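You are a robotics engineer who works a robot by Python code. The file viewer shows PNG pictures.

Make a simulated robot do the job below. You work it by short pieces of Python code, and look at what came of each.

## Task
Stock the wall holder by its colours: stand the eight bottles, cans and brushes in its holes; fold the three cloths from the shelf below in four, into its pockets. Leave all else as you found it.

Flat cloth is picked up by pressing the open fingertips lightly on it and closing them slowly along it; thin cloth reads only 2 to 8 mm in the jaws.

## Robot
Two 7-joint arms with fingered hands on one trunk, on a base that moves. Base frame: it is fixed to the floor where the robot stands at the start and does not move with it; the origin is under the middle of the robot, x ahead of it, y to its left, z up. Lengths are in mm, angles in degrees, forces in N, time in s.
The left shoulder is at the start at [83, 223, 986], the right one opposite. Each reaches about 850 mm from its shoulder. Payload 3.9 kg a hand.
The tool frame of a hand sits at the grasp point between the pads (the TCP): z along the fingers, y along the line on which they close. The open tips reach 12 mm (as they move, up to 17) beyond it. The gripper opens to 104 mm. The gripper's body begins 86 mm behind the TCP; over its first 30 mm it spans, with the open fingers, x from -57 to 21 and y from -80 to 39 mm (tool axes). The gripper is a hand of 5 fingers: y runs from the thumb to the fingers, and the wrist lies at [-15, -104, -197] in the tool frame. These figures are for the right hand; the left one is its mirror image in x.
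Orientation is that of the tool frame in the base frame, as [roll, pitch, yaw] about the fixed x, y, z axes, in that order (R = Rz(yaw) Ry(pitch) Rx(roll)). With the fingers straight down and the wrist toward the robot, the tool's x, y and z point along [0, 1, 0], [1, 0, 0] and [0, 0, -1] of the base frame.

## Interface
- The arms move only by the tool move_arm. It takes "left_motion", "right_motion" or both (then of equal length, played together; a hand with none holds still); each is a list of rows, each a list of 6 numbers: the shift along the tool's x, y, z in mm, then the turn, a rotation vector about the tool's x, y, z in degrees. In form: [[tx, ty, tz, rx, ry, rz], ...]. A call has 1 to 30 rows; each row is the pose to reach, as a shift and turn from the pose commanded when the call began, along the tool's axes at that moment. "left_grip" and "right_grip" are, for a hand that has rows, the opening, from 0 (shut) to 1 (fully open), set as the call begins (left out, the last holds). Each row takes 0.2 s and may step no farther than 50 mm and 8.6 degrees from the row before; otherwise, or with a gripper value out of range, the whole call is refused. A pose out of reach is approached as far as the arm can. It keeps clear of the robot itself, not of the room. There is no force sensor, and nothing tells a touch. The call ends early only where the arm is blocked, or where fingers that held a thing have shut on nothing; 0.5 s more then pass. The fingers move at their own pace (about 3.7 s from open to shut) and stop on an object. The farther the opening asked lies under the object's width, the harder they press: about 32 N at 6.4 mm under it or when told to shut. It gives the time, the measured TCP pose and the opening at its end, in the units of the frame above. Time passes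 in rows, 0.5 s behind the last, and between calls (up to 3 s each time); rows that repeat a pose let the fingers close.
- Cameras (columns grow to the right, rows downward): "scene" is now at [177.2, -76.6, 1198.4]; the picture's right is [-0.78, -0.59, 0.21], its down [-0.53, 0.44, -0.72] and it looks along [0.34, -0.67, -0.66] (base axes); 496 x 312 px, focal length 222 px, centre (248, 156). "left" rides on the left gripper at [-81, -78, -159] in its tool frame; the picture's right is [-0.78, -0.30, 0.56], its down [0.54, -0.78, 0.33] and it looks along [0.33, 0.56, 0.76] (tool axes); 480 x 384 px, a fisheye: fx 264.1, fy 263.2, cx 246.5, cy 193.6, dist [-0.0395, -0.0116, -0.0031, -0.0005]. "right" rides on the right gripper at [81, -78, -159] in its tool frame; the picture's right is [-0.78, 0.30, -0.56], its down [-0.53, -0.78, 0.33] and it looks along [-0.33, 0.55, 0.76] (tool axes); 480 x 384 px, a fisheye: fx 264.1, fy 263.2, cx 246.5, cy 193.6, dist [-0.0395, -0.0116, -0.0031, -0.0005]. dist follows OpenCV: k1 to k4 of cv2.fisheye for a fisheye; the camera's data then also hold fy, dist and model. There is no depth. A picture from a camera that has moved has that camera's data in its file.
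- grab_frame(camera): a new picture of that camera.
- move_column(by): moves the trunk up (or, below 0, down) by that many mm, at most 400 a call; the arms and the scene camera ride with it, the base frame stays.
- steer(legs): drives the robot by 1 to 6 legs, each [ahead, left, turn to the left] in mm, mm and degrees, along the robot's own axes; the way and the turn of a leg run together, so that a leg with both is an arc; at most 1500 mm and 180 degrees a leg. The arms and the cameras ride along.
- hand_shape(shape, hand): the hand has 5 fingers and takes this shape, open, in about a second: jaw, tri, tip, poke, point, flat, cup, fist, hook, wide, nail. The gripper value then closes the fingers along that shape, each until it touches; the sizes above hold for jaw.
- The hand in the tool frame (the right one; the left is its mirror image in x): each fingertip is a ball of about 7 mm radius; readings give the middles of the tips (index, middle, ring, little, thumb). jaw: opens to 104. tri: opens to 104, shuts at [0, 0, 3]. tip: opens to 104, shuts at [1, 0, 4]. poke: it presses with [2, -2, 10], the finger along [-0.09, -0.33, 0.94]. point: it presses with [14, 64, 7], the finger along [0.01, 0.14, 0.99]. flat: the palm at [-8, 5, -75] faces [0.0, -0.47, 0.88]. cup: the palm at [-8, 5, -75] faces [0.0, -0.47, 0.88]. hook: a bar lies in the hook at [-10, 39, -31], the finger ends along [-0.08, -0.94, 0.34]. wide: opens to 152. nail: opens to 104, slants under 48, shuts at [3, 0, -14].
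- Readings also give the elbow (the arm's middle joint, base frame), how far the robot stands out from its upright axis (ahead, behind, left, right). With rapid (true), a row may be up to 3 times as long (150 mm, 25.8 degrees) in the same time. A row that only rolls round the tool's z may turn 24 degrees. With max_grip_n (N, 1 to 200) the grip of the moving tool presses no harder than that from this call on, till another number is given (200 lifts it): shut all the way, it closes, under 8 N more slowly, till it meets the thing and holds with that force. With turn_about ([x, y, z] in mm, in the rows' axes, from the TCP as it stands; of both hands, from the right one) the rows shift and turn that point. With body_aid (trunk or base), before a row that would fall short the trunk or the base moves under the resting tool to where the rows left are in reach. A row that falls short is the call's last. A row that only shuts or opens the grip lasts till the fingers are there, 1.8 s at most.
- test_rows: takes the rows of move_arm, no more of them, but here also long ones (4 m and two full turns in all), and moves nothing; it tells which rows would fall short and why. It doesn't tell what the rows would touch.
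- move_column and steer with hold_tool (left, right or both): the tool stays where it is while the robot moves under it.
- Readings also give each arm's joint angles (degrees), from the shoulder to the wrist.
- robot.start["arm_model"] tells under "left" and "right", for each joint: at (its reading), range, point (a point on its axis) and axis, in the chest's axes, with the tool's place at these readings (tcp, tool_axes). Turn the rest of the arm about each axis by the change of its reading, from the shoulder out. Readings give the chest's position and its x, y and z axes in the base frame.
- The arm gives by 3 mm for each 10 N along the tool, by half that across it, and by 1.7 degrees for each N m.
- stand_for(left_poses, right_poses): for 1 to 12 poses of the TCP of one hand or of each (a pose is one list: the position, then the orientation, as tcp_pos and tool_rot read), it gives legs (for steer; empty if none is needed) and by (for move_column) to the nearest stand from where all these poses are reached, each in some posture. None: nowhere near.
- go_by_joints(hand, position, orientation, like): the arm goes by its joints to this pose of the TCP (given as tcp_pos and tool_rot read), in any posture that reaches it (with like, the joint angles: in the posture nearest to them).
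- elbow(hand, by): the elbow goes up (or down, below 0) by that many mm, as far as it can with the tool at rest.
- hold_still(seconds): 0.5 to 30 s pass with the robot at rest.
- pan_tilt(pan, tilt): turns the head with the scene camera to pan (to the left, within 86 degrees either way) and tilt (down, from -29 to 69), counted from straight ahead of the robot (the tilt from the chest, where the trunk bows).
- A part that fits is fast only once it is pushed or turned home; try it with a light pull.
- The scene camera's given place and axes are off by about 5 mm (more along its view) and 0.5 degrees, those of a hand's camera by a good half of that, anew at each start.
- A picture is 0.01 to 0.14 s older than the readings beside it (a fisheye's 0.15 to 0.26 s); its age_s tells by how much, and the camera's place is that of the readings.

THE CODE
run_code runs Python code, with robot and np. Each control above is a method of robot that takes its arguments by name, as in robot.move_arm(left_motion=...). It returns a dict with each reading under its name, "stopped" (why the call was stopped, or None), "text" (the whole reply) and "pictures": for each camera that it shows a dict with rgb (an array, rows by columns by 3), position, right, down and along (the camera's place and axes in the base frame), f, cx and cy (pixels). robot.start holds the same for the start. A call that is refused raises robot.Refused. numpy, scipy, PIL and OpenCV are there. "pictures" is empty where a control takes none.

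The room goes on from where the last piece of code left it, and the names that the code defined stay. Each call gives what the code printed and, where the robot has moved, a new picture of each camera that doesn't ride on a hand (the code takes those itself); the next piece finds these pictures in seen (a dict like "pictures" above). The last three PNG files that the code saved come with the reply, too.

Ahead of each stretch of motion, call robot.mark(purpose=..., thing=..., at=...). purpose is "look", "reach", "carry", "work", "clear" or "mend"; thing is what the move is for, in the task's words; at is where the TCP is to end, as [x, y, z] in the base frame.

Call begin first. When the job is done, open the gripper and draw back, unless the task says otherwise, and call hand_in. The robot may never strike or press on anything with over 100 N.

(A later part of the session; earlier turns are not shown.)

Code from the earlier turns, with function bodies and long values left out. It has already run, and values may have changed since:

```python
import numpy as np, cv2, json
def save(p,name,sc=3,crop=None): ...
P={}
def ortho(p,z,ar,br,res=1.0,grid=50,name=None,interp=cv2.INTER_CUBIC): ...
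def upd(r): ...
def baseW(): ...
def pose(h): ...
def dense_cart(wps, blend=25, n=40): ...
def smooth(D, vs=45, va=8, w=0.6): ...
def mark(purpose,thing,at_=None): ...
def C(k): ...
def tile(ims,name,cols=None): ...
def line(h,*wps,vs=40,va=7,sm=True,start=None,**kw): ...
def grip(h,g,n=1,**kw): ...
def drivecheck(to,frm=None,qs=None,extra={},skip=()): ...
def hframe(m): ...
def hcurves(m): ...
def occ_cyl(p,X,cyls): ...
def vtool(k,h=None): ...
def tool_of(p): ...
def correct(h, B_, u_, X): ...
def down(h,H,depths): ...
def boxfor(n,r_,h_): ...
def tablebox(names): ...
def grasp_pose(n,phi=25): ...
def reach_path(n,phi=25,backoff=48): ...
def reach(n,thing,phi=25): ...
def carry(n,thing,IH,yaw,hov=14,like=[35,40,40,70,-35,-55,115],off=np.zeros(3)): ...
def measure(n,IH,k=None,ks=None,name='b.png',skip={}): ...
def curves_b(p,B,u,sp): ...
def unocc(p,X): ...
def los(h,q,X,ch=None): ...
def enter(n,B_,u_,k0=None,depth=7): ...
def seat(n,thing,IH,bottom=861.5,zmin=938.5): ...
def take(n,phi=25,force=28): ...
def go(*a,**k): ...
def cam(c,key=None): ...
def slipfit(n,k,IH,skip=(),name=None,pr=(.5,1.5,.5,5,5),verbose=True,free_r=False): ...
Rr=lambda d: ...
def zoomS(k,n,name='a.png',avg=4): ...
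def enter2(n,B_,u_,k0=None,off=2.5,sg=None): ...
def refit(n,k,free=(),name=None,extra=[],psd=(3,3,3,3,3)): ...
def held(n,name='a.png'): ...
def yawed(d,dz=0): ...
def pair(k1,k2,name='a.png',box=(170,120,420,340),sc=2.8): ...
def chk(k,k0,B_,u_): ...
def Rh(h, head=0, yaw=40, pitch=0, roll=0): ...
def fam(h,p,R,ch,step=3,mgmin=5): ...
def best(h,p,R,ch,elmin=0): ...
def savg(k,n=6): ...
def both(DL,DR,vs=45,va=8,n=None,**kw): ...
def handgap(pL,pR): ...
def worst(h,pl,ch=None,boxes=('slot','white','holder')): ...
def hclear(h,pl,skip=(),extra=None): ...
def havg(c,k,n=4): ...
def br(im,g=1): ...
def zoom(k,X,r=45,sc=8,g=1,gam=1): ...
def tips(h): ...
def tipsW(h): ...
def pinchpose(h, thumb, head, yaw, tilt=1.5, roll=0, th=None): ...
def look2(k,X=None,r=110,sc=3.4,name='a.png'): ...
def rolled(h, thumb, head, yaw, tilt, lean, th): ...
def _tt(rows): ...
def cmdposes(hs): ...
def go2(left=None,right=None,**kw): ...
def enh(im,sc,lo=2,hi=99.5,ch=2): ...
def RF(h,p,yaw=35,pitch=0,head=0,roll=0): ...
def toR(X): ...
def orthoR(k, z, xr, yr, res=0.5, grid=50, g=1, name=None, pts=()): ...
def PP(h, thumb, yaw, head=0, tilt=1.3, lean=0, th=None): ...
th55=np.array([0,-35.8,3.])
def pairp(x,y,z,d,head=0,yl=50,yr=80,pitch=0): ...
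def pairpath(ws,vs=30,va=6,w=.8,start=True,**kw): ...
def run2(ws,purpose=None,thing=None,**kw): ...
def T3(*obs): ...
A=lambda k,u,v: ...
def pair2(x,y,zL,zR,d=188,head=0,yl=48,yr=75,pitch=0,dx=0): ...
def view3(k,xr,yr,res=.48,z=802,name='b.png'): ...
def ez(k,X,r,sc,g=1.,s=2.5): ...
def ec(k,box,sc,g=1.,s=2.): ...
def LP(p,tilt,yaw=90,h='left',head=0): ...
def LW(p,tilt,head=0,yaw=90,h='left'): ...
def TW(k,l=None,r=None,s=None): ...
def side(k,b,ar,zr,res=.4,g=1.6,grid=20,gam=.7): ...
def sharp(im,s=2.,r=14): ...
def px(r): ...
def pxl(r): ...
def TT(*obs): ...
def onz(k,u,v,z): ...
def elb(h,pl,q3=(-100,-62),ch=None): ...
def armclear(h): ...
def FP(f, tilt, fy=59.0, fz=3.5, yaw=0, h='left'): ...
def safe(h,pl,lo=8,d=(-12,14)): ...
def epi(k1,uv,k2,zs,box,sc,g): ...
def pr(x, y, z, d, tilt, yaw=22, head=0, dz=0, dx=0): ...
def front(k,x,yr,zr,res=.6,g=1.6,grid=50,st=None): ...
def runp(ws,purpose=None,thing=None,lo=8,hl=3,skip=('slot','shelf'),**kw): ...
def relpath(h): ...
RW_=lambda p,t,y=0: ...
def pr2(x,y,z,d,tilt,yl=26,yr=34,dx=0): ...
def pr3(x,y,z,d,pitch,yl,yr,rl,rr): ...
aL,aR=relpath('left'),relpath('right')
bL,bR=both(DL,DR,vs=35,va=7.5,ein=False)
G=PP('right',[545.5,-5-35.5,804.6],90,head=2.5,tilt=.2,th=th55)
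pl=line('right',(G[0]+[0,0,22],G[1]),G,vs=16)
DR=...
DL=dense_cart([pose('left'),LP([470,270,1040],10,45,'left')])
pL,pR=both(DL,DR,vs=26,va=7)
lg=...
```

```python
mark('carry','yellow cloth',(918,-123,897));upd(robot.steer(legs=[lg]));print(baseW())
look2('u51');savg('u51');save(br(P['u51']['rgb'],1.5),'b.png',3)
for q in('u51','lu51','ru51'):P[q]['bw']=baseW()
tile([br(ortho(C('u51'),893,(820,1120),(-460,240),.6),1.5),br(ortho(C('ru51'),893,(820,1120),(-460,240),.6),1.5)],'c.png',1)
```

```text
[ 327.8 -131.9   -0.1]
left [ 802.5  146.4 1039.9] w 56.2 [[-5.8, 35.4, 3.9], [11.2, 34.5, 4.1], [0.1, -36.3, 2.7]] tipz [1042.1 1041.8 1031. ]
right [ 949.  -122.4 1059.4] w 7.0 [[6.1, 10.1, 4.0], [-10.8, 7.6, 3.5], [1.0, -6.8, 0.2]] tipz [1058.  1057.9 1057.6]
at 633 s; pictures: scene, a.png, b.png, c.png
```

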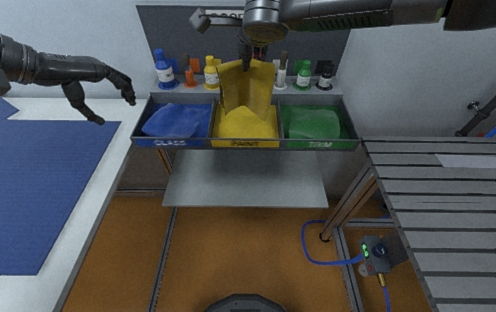

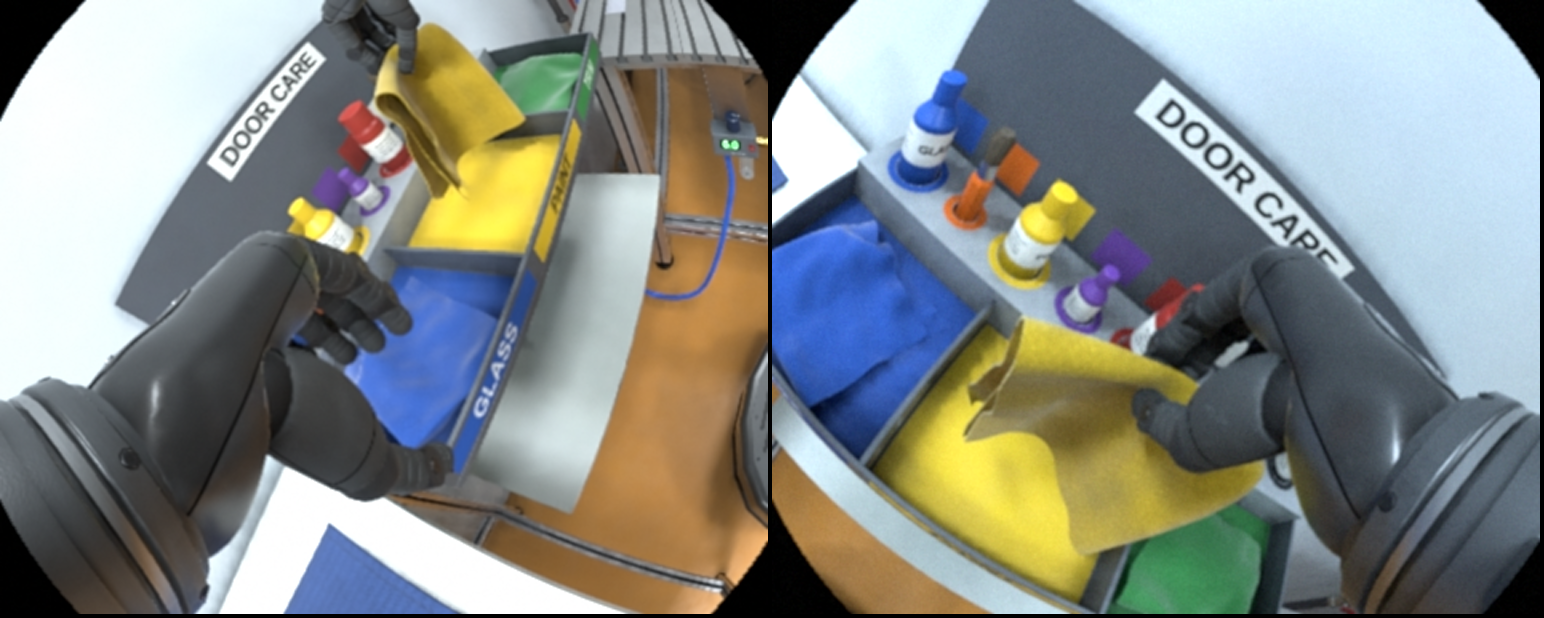

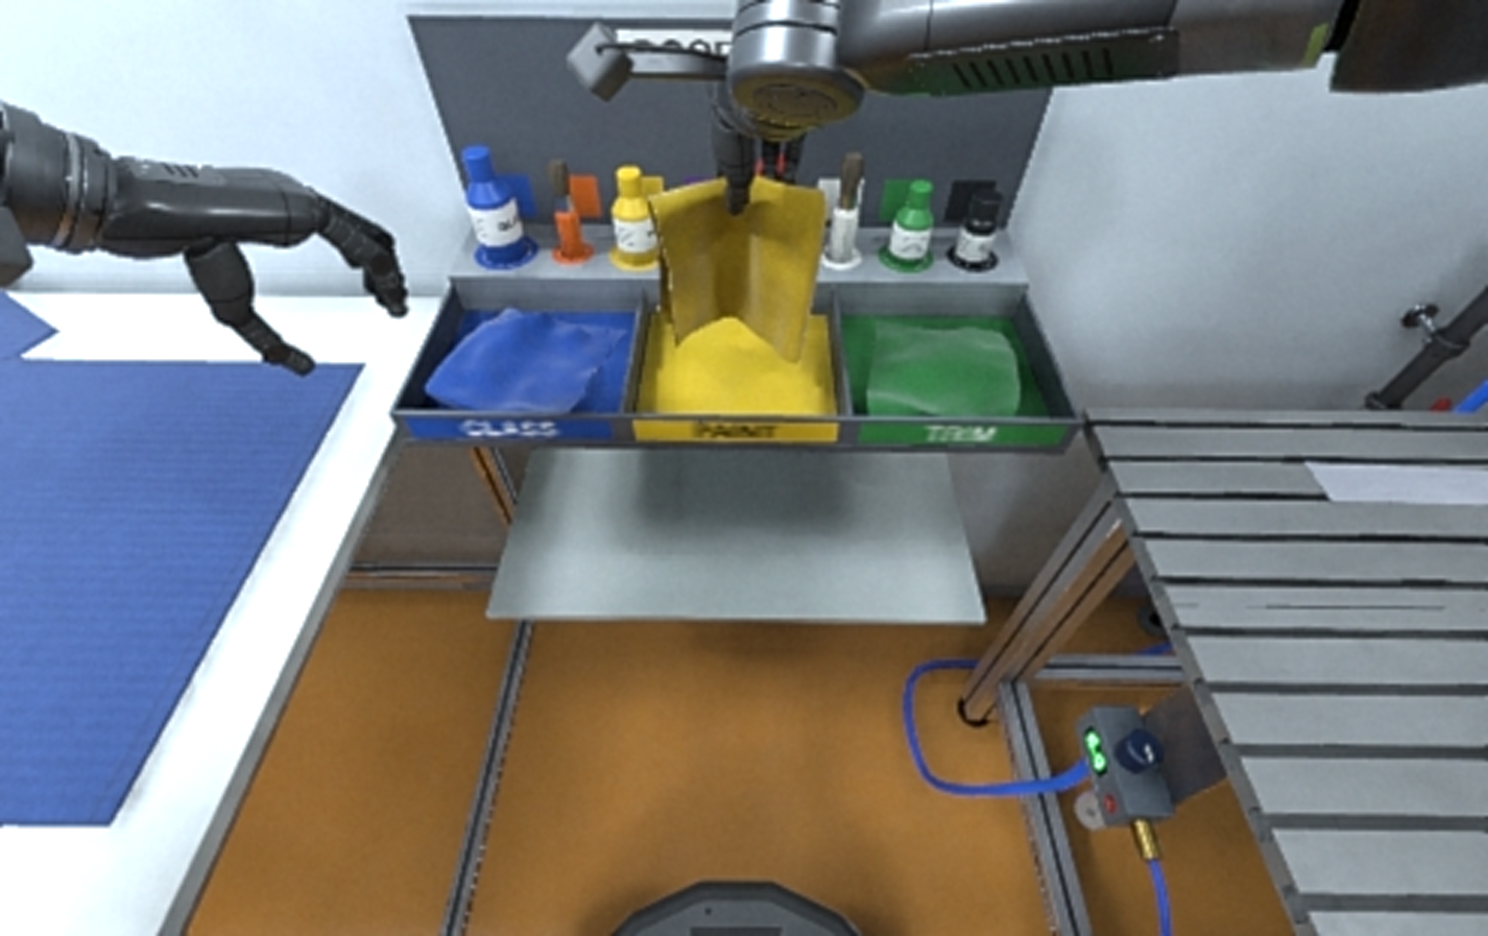

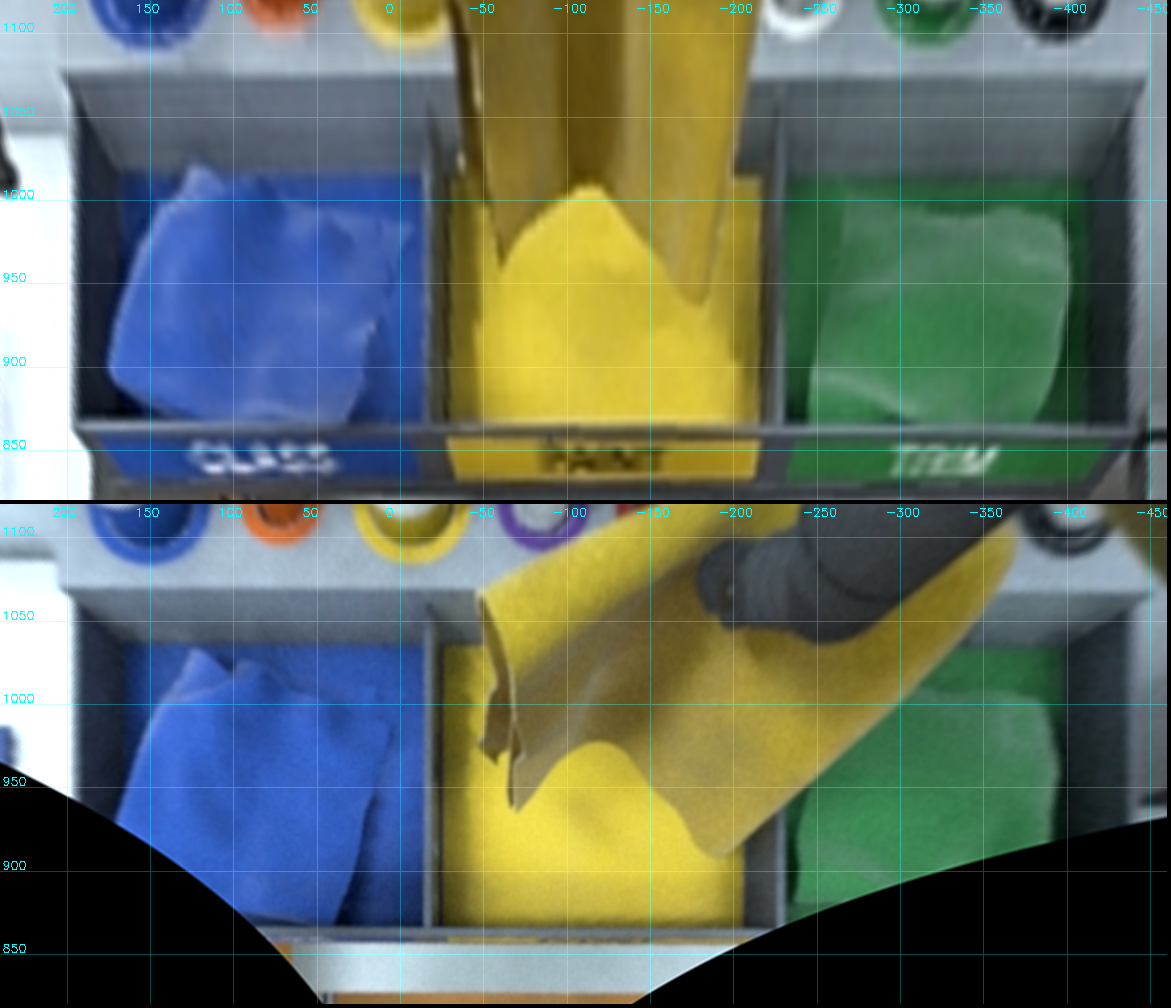

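```python
pl=line('right',RW_((1005,-121,1044),15,11),RW_((1033,-121,1010),16,12),vs=28,va=6)
pl+=line('right',RW_((1023,-121,992),14,12),RW_((985,-121,950),9,8),RW_((938,-121,897),8,3),start=pl[-1],vs=17,va=5)
print(len(pl),hclear('right',pl,skip=('holder',)).min(),handgap([pose('left')]*len(pl),pl).min())
if safe('right',pl[::2],d=(-10,30)) and hclear('right',pl,skip=('holder',)).min()>10 and go2(None,pl,test=True)['text'].startswith('every'):
    go2(None,pl);look2('u52');havg('right','ru52',8);havg('left','lu52',6)
    tile([ec('ru52',(120,150,340,350),4.5,1.7,2),ec('lu52',(245,60,365,180),7.5,1.0,2)],'b.png')
```

```text
18 20 113
right arm clear [280 258 231 222 207 191 172 152 141]
every row is in reach
right fingertips at the last pose, as now bent (base frame): [[851.0, -432.0, 894.0], [845.0, -447.0, 895.0], [836.0, -462.0, 897.0], [832.0, -477.0, 910.0], [834.0, -432.0, 895.0]]
right at [ 938.1 -120.9  897.4] err [0.1 0.1 0.4] 0.1 w 7.0 q [ 105.3   12.  -115.2   84.6   54.2  -57.3   88.5] t 638.0
left [ 802.5  146.4 1039.9] w 56.2 [[-5.8, 35.4, 3.9], [11.2, 34.5, 4.1], [0.1, -36.3, 2.7]] tipz [1042.1 1041.8 1031. ]
right [ 938.1 -120.7  897.2] w 7.0 [[6.1, 10.1, 4.0], [-10.8, 7.6, 3.5], [1.0, -6.8, 0.2]] tipz [894.6 894.8 896. ]
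at 638 s; pictures: scene, a.png, b.png
```

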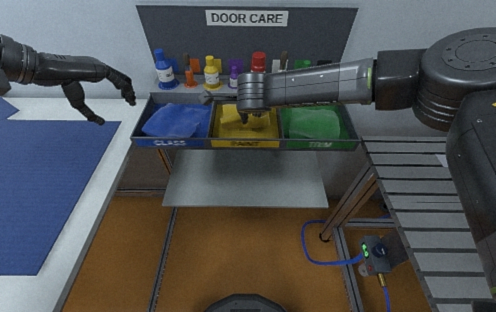

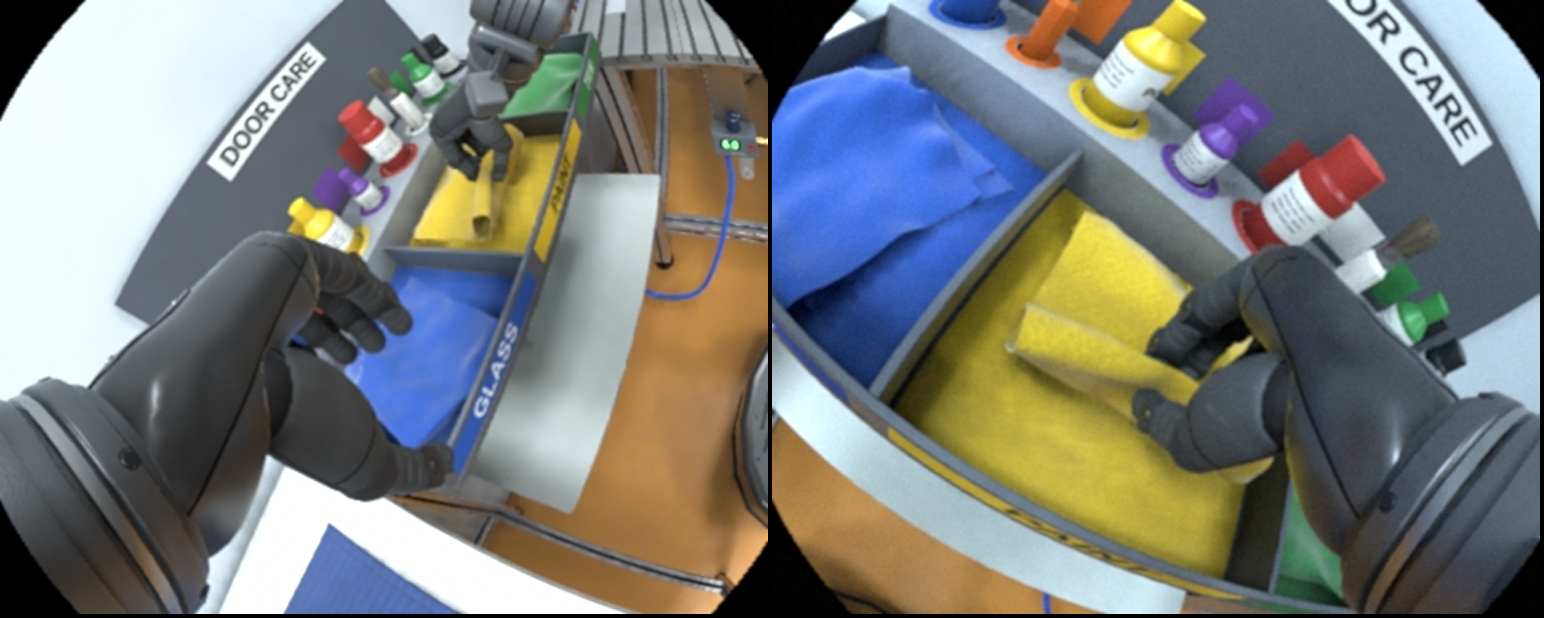

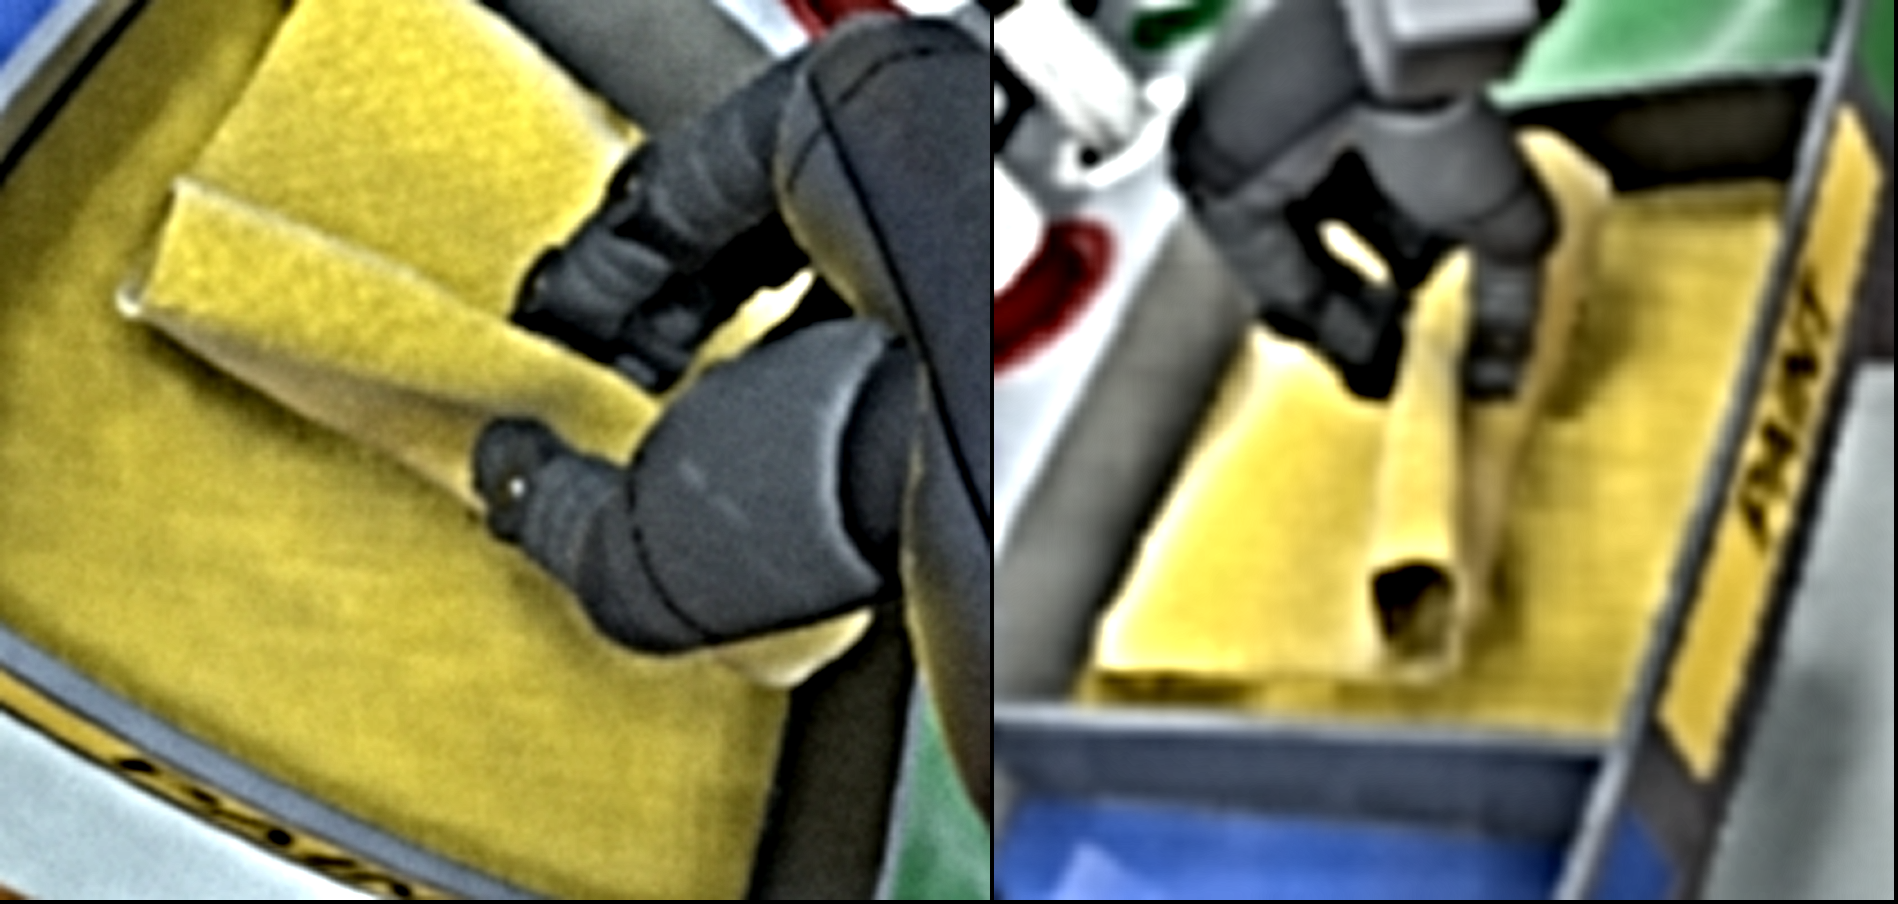

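```python
e=RW_((921,-121,897.5),42,0);pl=line('right',RW_((928,-121,895),24,1),e,vs=10,va=5.5)
pp,RR=e
p2=[(pp+np.array(d,float),RR) for d in [(0,0,2),(0,0,5),(0,0,8),(0,0,11),(-1,0,15),(-4,0,21),(-10,0,30)]]
p2+=line('right',RW_((870,-125,970),38,0),RW_((815,-150,1000),26,8),start=p2[-1],vs=30,va=6)
if safe('right',(pl+p2)[::3],d=(-10,30)) and handgap([pose('left')]*len(pl+p2),pl+p2).min()>20 and go2(None,pl+p2,test=True)['text'].startswith('every'):
    go2(None,pl);mark('clear','yellow cloth',p2[-1][0]);go2(None,p2,rg=.53)
    look2('u53');havg('right','ru53',10);havg('left','lu53',8);savg('u53',10)
    tile([ec('ru53',(0,60,260,300),3.8,1.7,2),ec('lu53',(245,60,365,180),7.5,1.0,2)],'b.png')
    tile([br(ortho(C(k),865,(840,1080),(-460,210),.5),g) for k,g in(('u53',1.7),('lu53',1.0),('ru53',1.6))],'c.png',1)
```

```text
right arm clear [137 123 117 117 122 141 194 245]
every row is in reach
right fingertips at the last pose, as now bent (base frame): [[725.0, -416.0, 1000.0], [721.0, -432.0, 1001.0], [712.0, -448.0, 1002.0], [706.0, -462.0, 1014.0], [709.0, -418.0, 996.0]]
right at [ 921.3 -120.7  897.6] err [0.3 0.3 0.1] 0.3 w 7.0 q [  93.3   12.4 -118.    99.3    3.3  -84.   116.8] t 640.2
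right at [ 815.4 -149.8 1000.7] err [0.4 0.2 0.7] 0.2 w 55.9 q [ 108.6   27.8 -104.7  126.5   31.9  -82.4  101.8] t 643.5
left [ 802.5  146.4 1039.8] w 56.2 [[-5.8, 35.4, 3.9], [11.2, 34.5, 4.1], [0.1, -36.3, 2.7]] tipz [1042.1 1041.7 1030.9]
right [ 815.5 -149.4 1000.2] w 55.9 [[6.2, 34.5, 3.8], [-10.6, 33.8, 4.5], [0.3, -36.1, 2.9]] tipz [1011.9 1010.9  981.9]
at 644 s; pictures: scene, a.png, b.png, c.png
```

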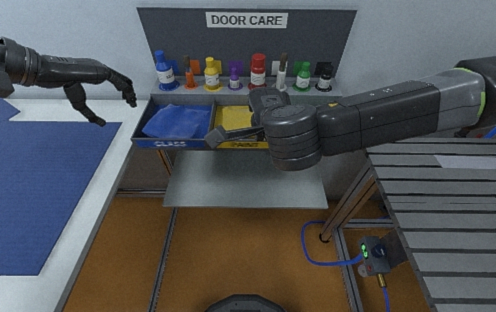

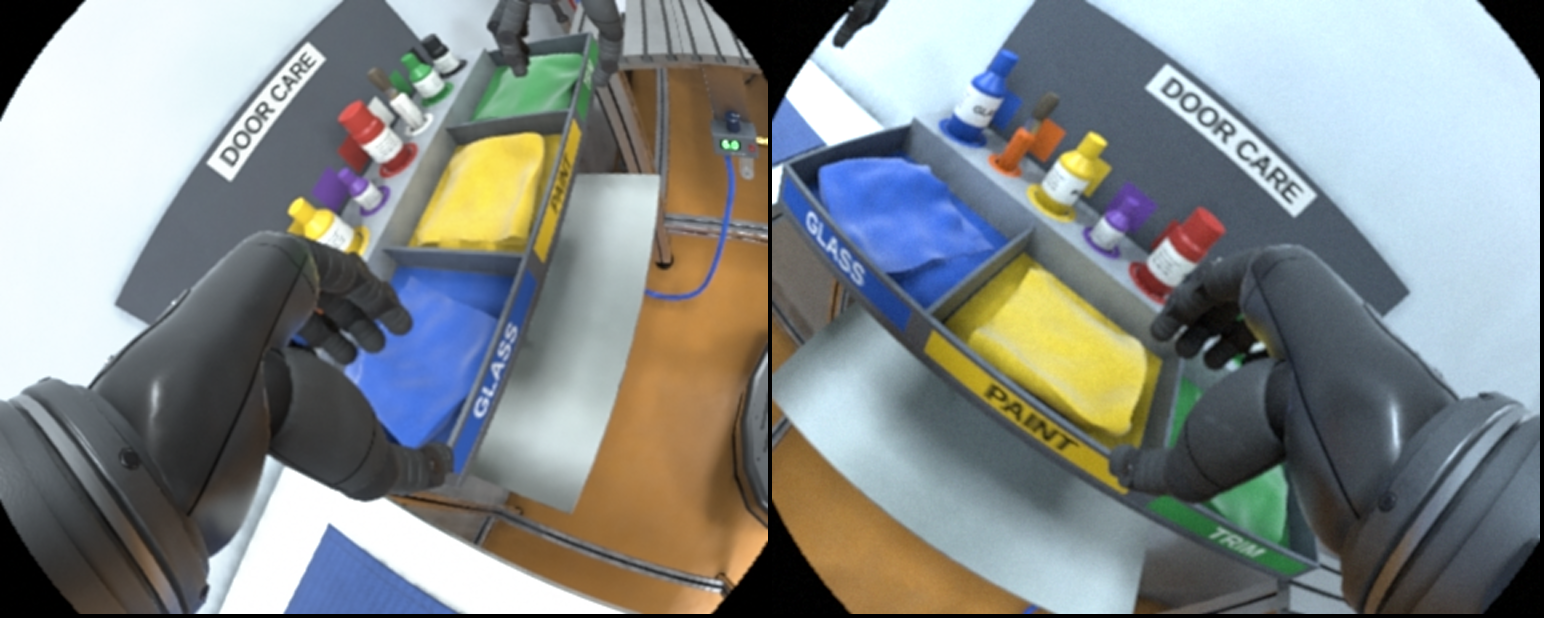

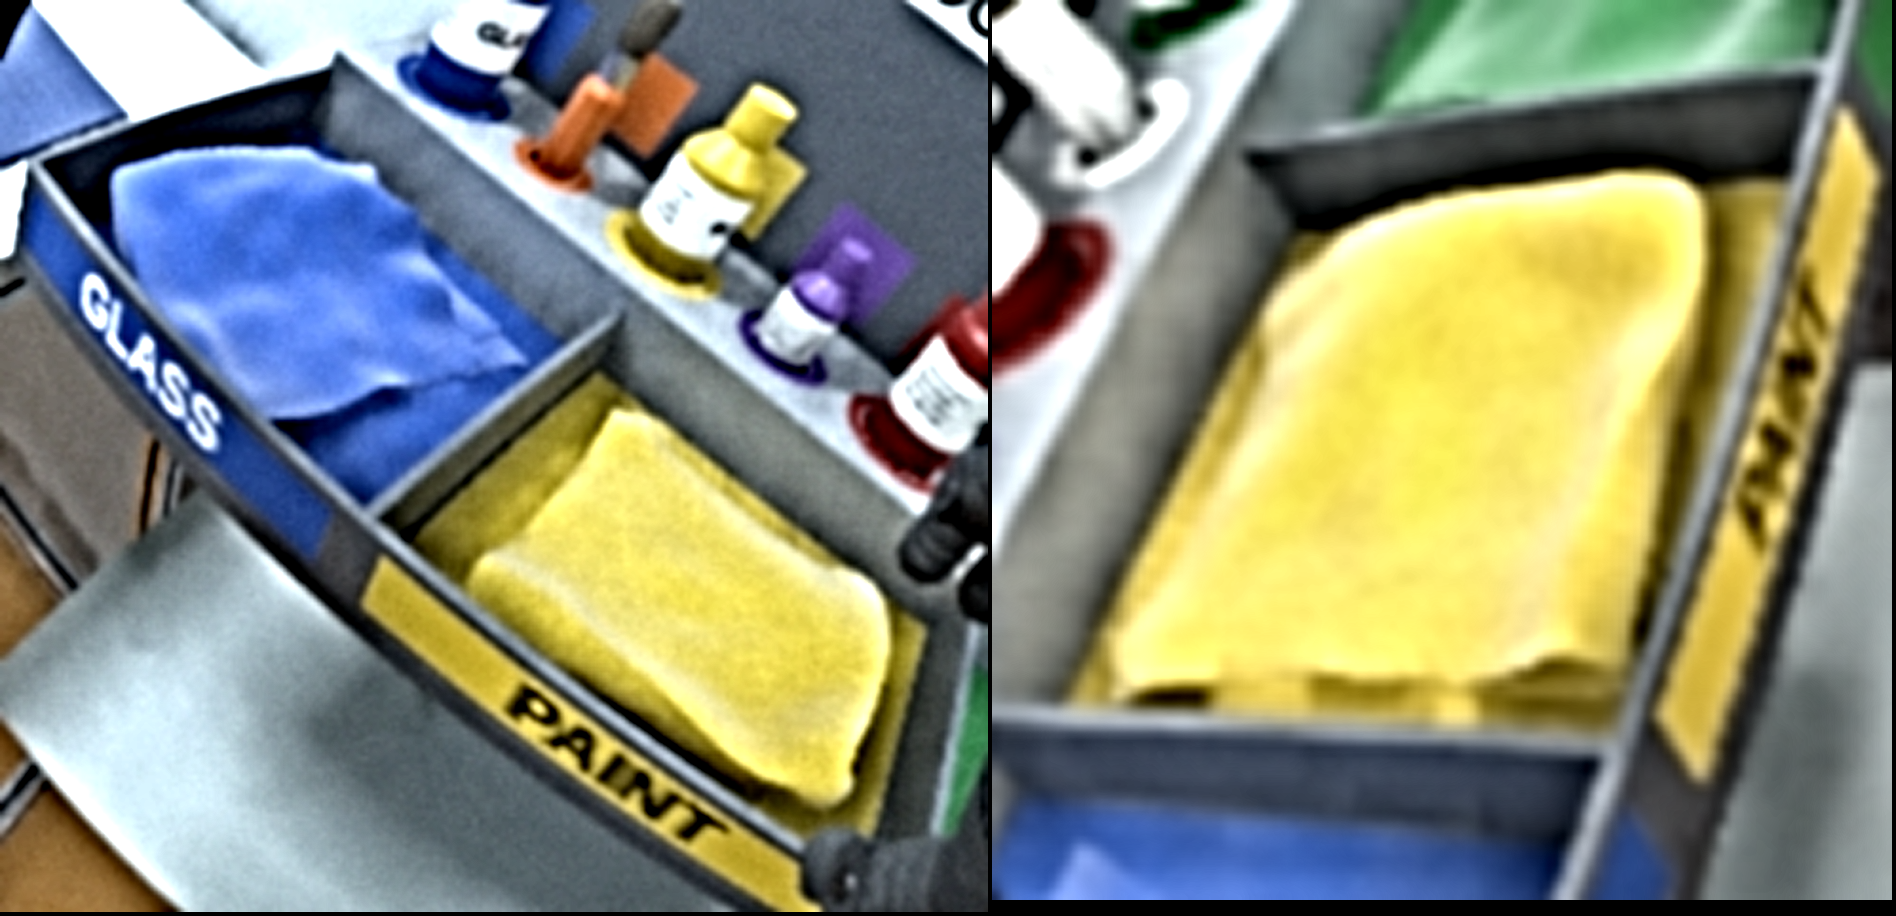

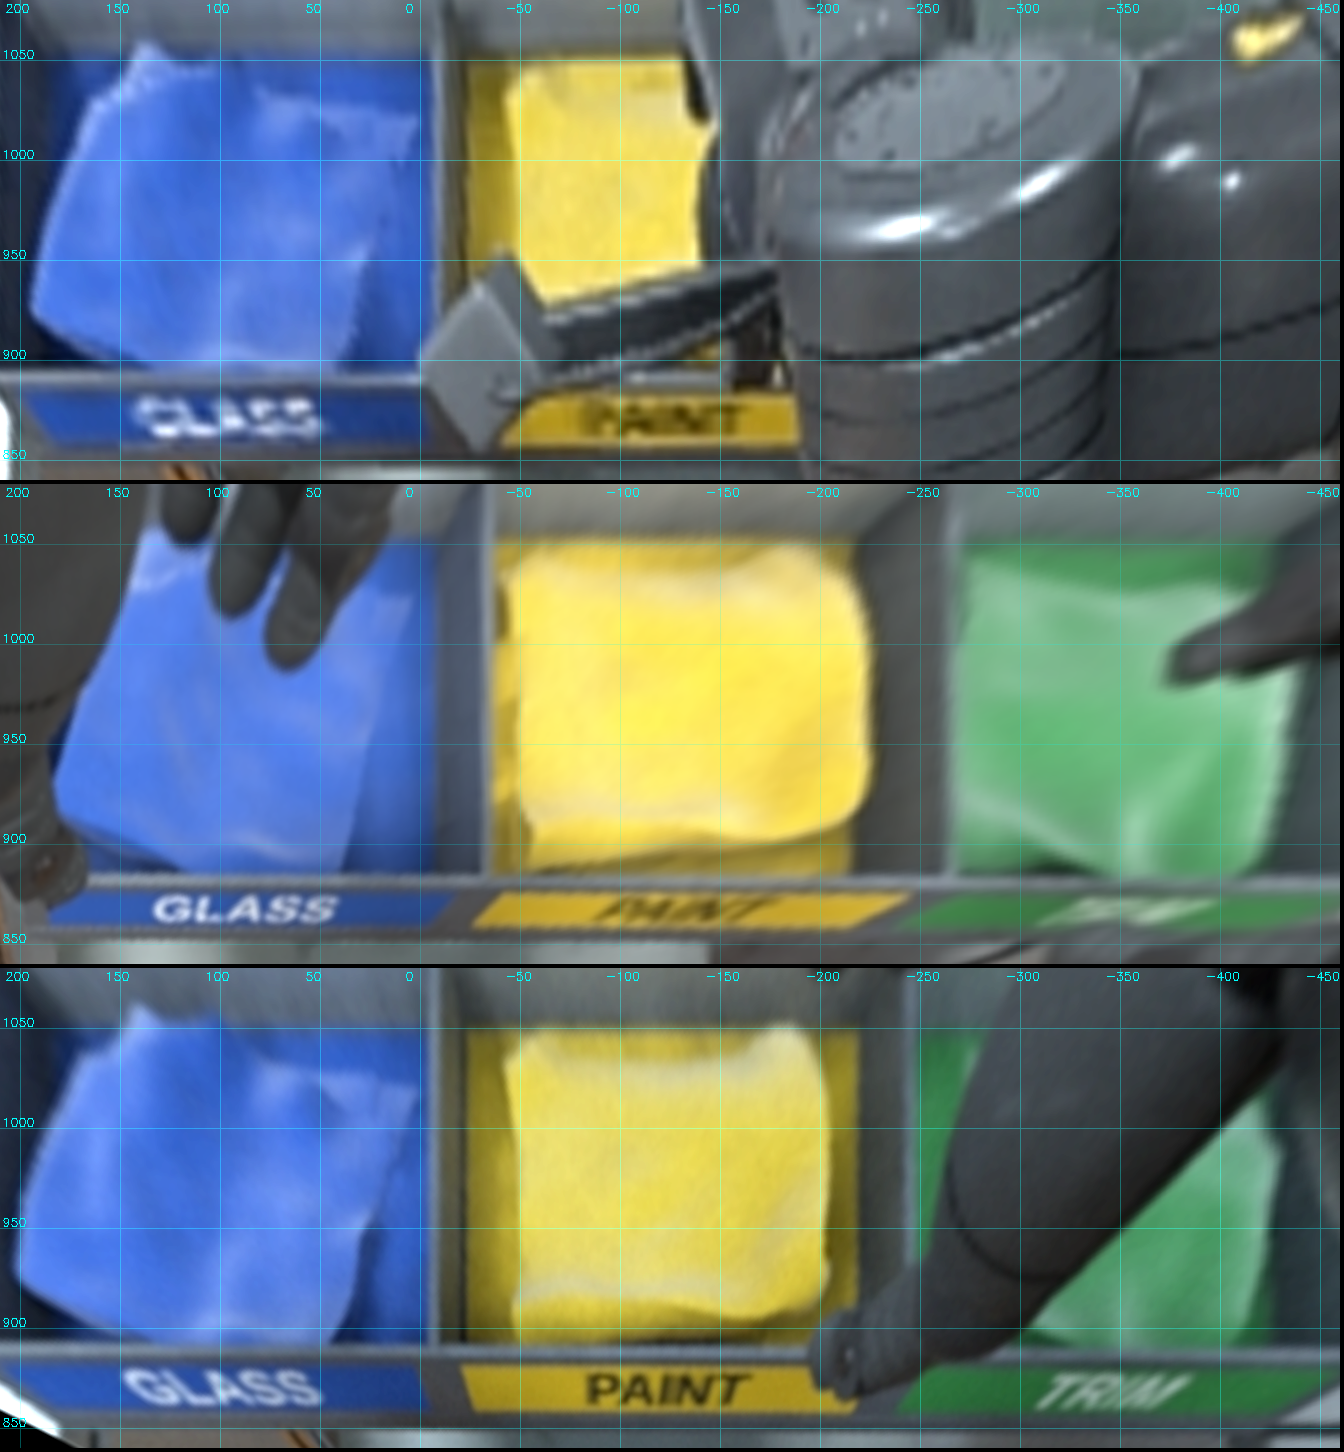

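```python
havg('right','ru53',20);havg('left','lu53',12)
tile([ec('ru52',(0,20,180,210),5,1.7,3),ec('ru53',(20,85,165,200),7,1.7,3)],'a.png')
tile([sharp(br(ortho(C(k),862,(930,1070),(-30,170),.25,grid=20),g),3,20) for k,g in(('ru52',1.6),('ru53',1.6),('lu53',1.0),('ru51',1.6))],'b.png',2)
```

```text
at 644 s; pictures: a.png, b.png
```

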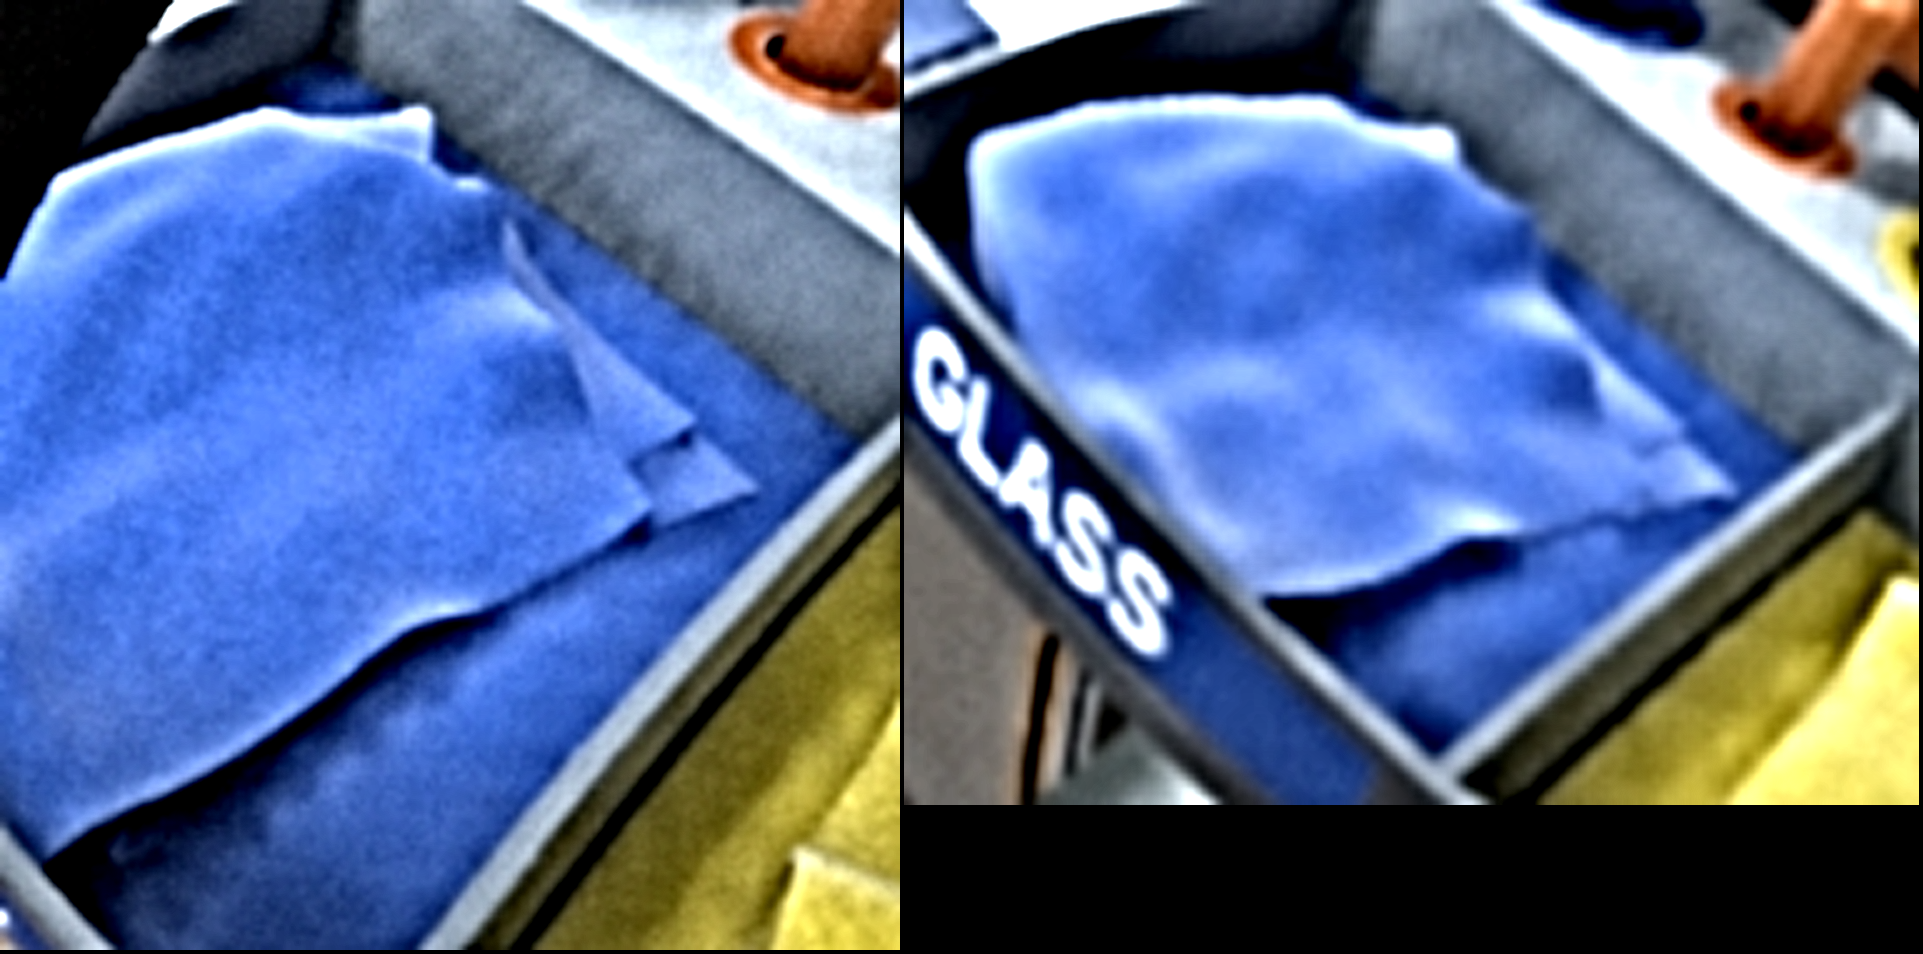

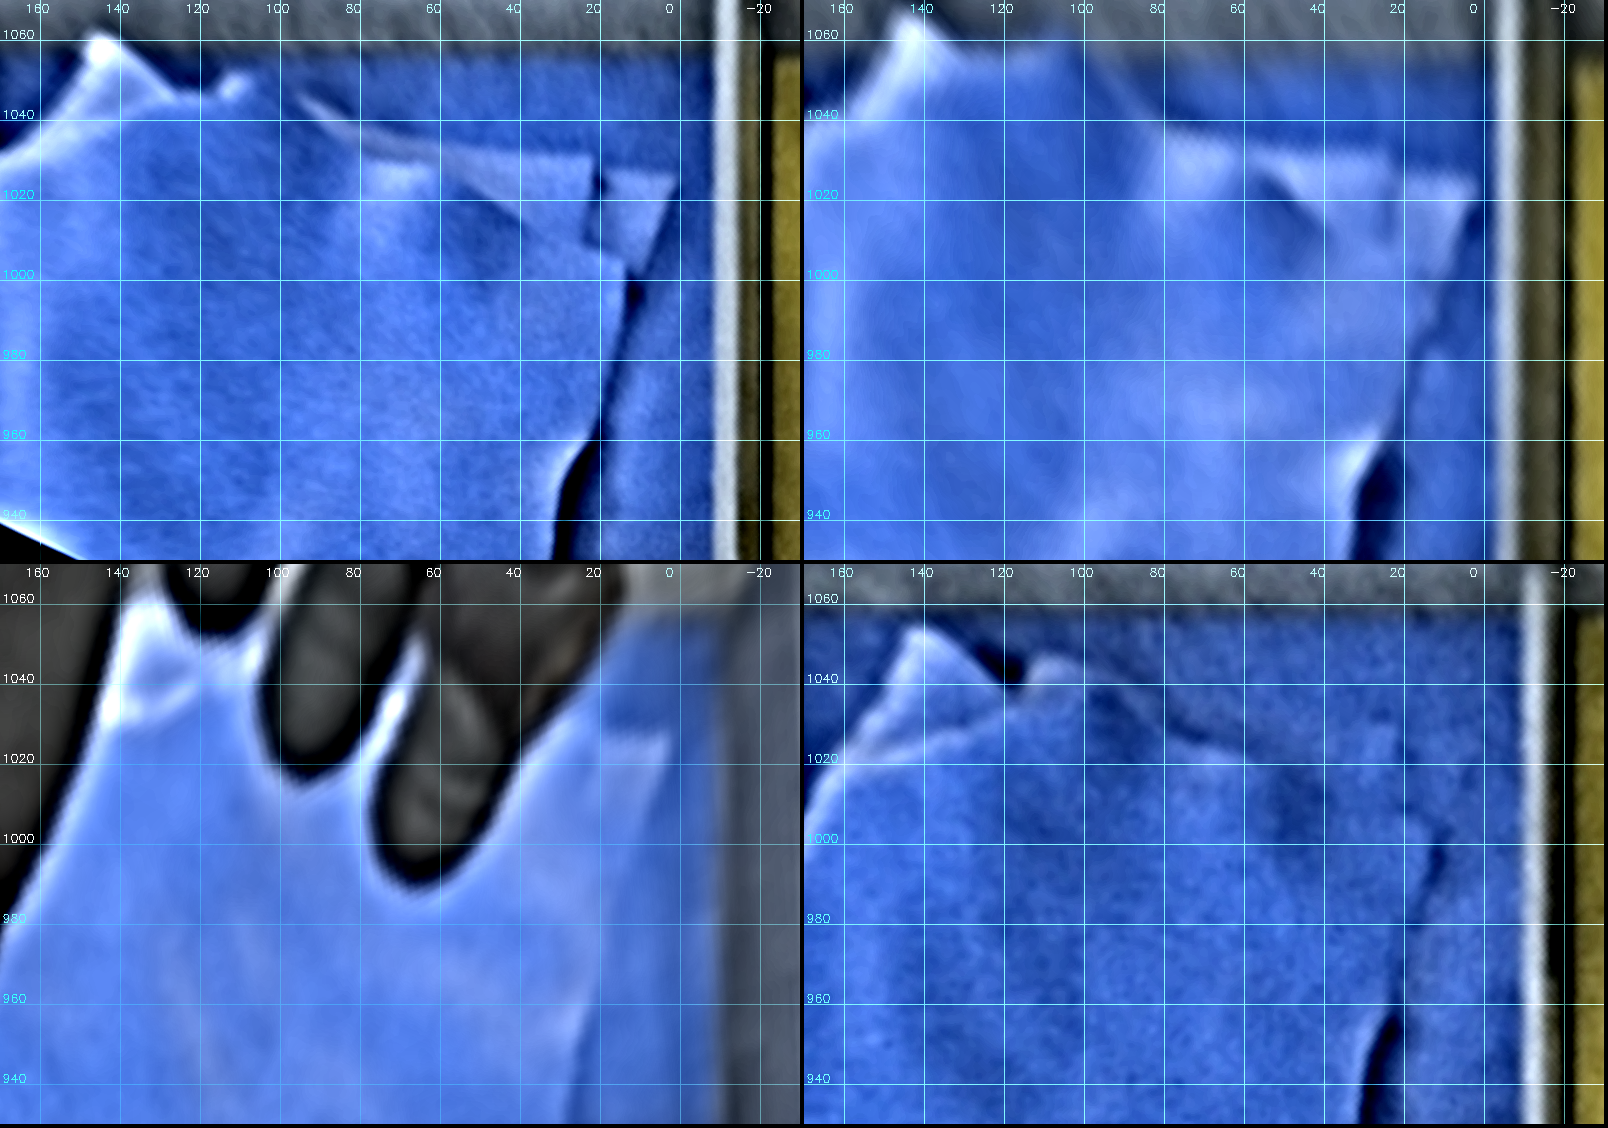

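```python
tile([ec('lu2',(265,175,400,310),6.5,1.0,2.5),ec('lu4',(265,175,400,310),6.5,1.0,2.5),ec('ru2',(195,0,295,75),9,1.8,2.5),ec('lu5',(255,160,360,265),6.5,1.1,2.5)],'a.png',2)
```

```text
at 644 s; pictures: a.png
```

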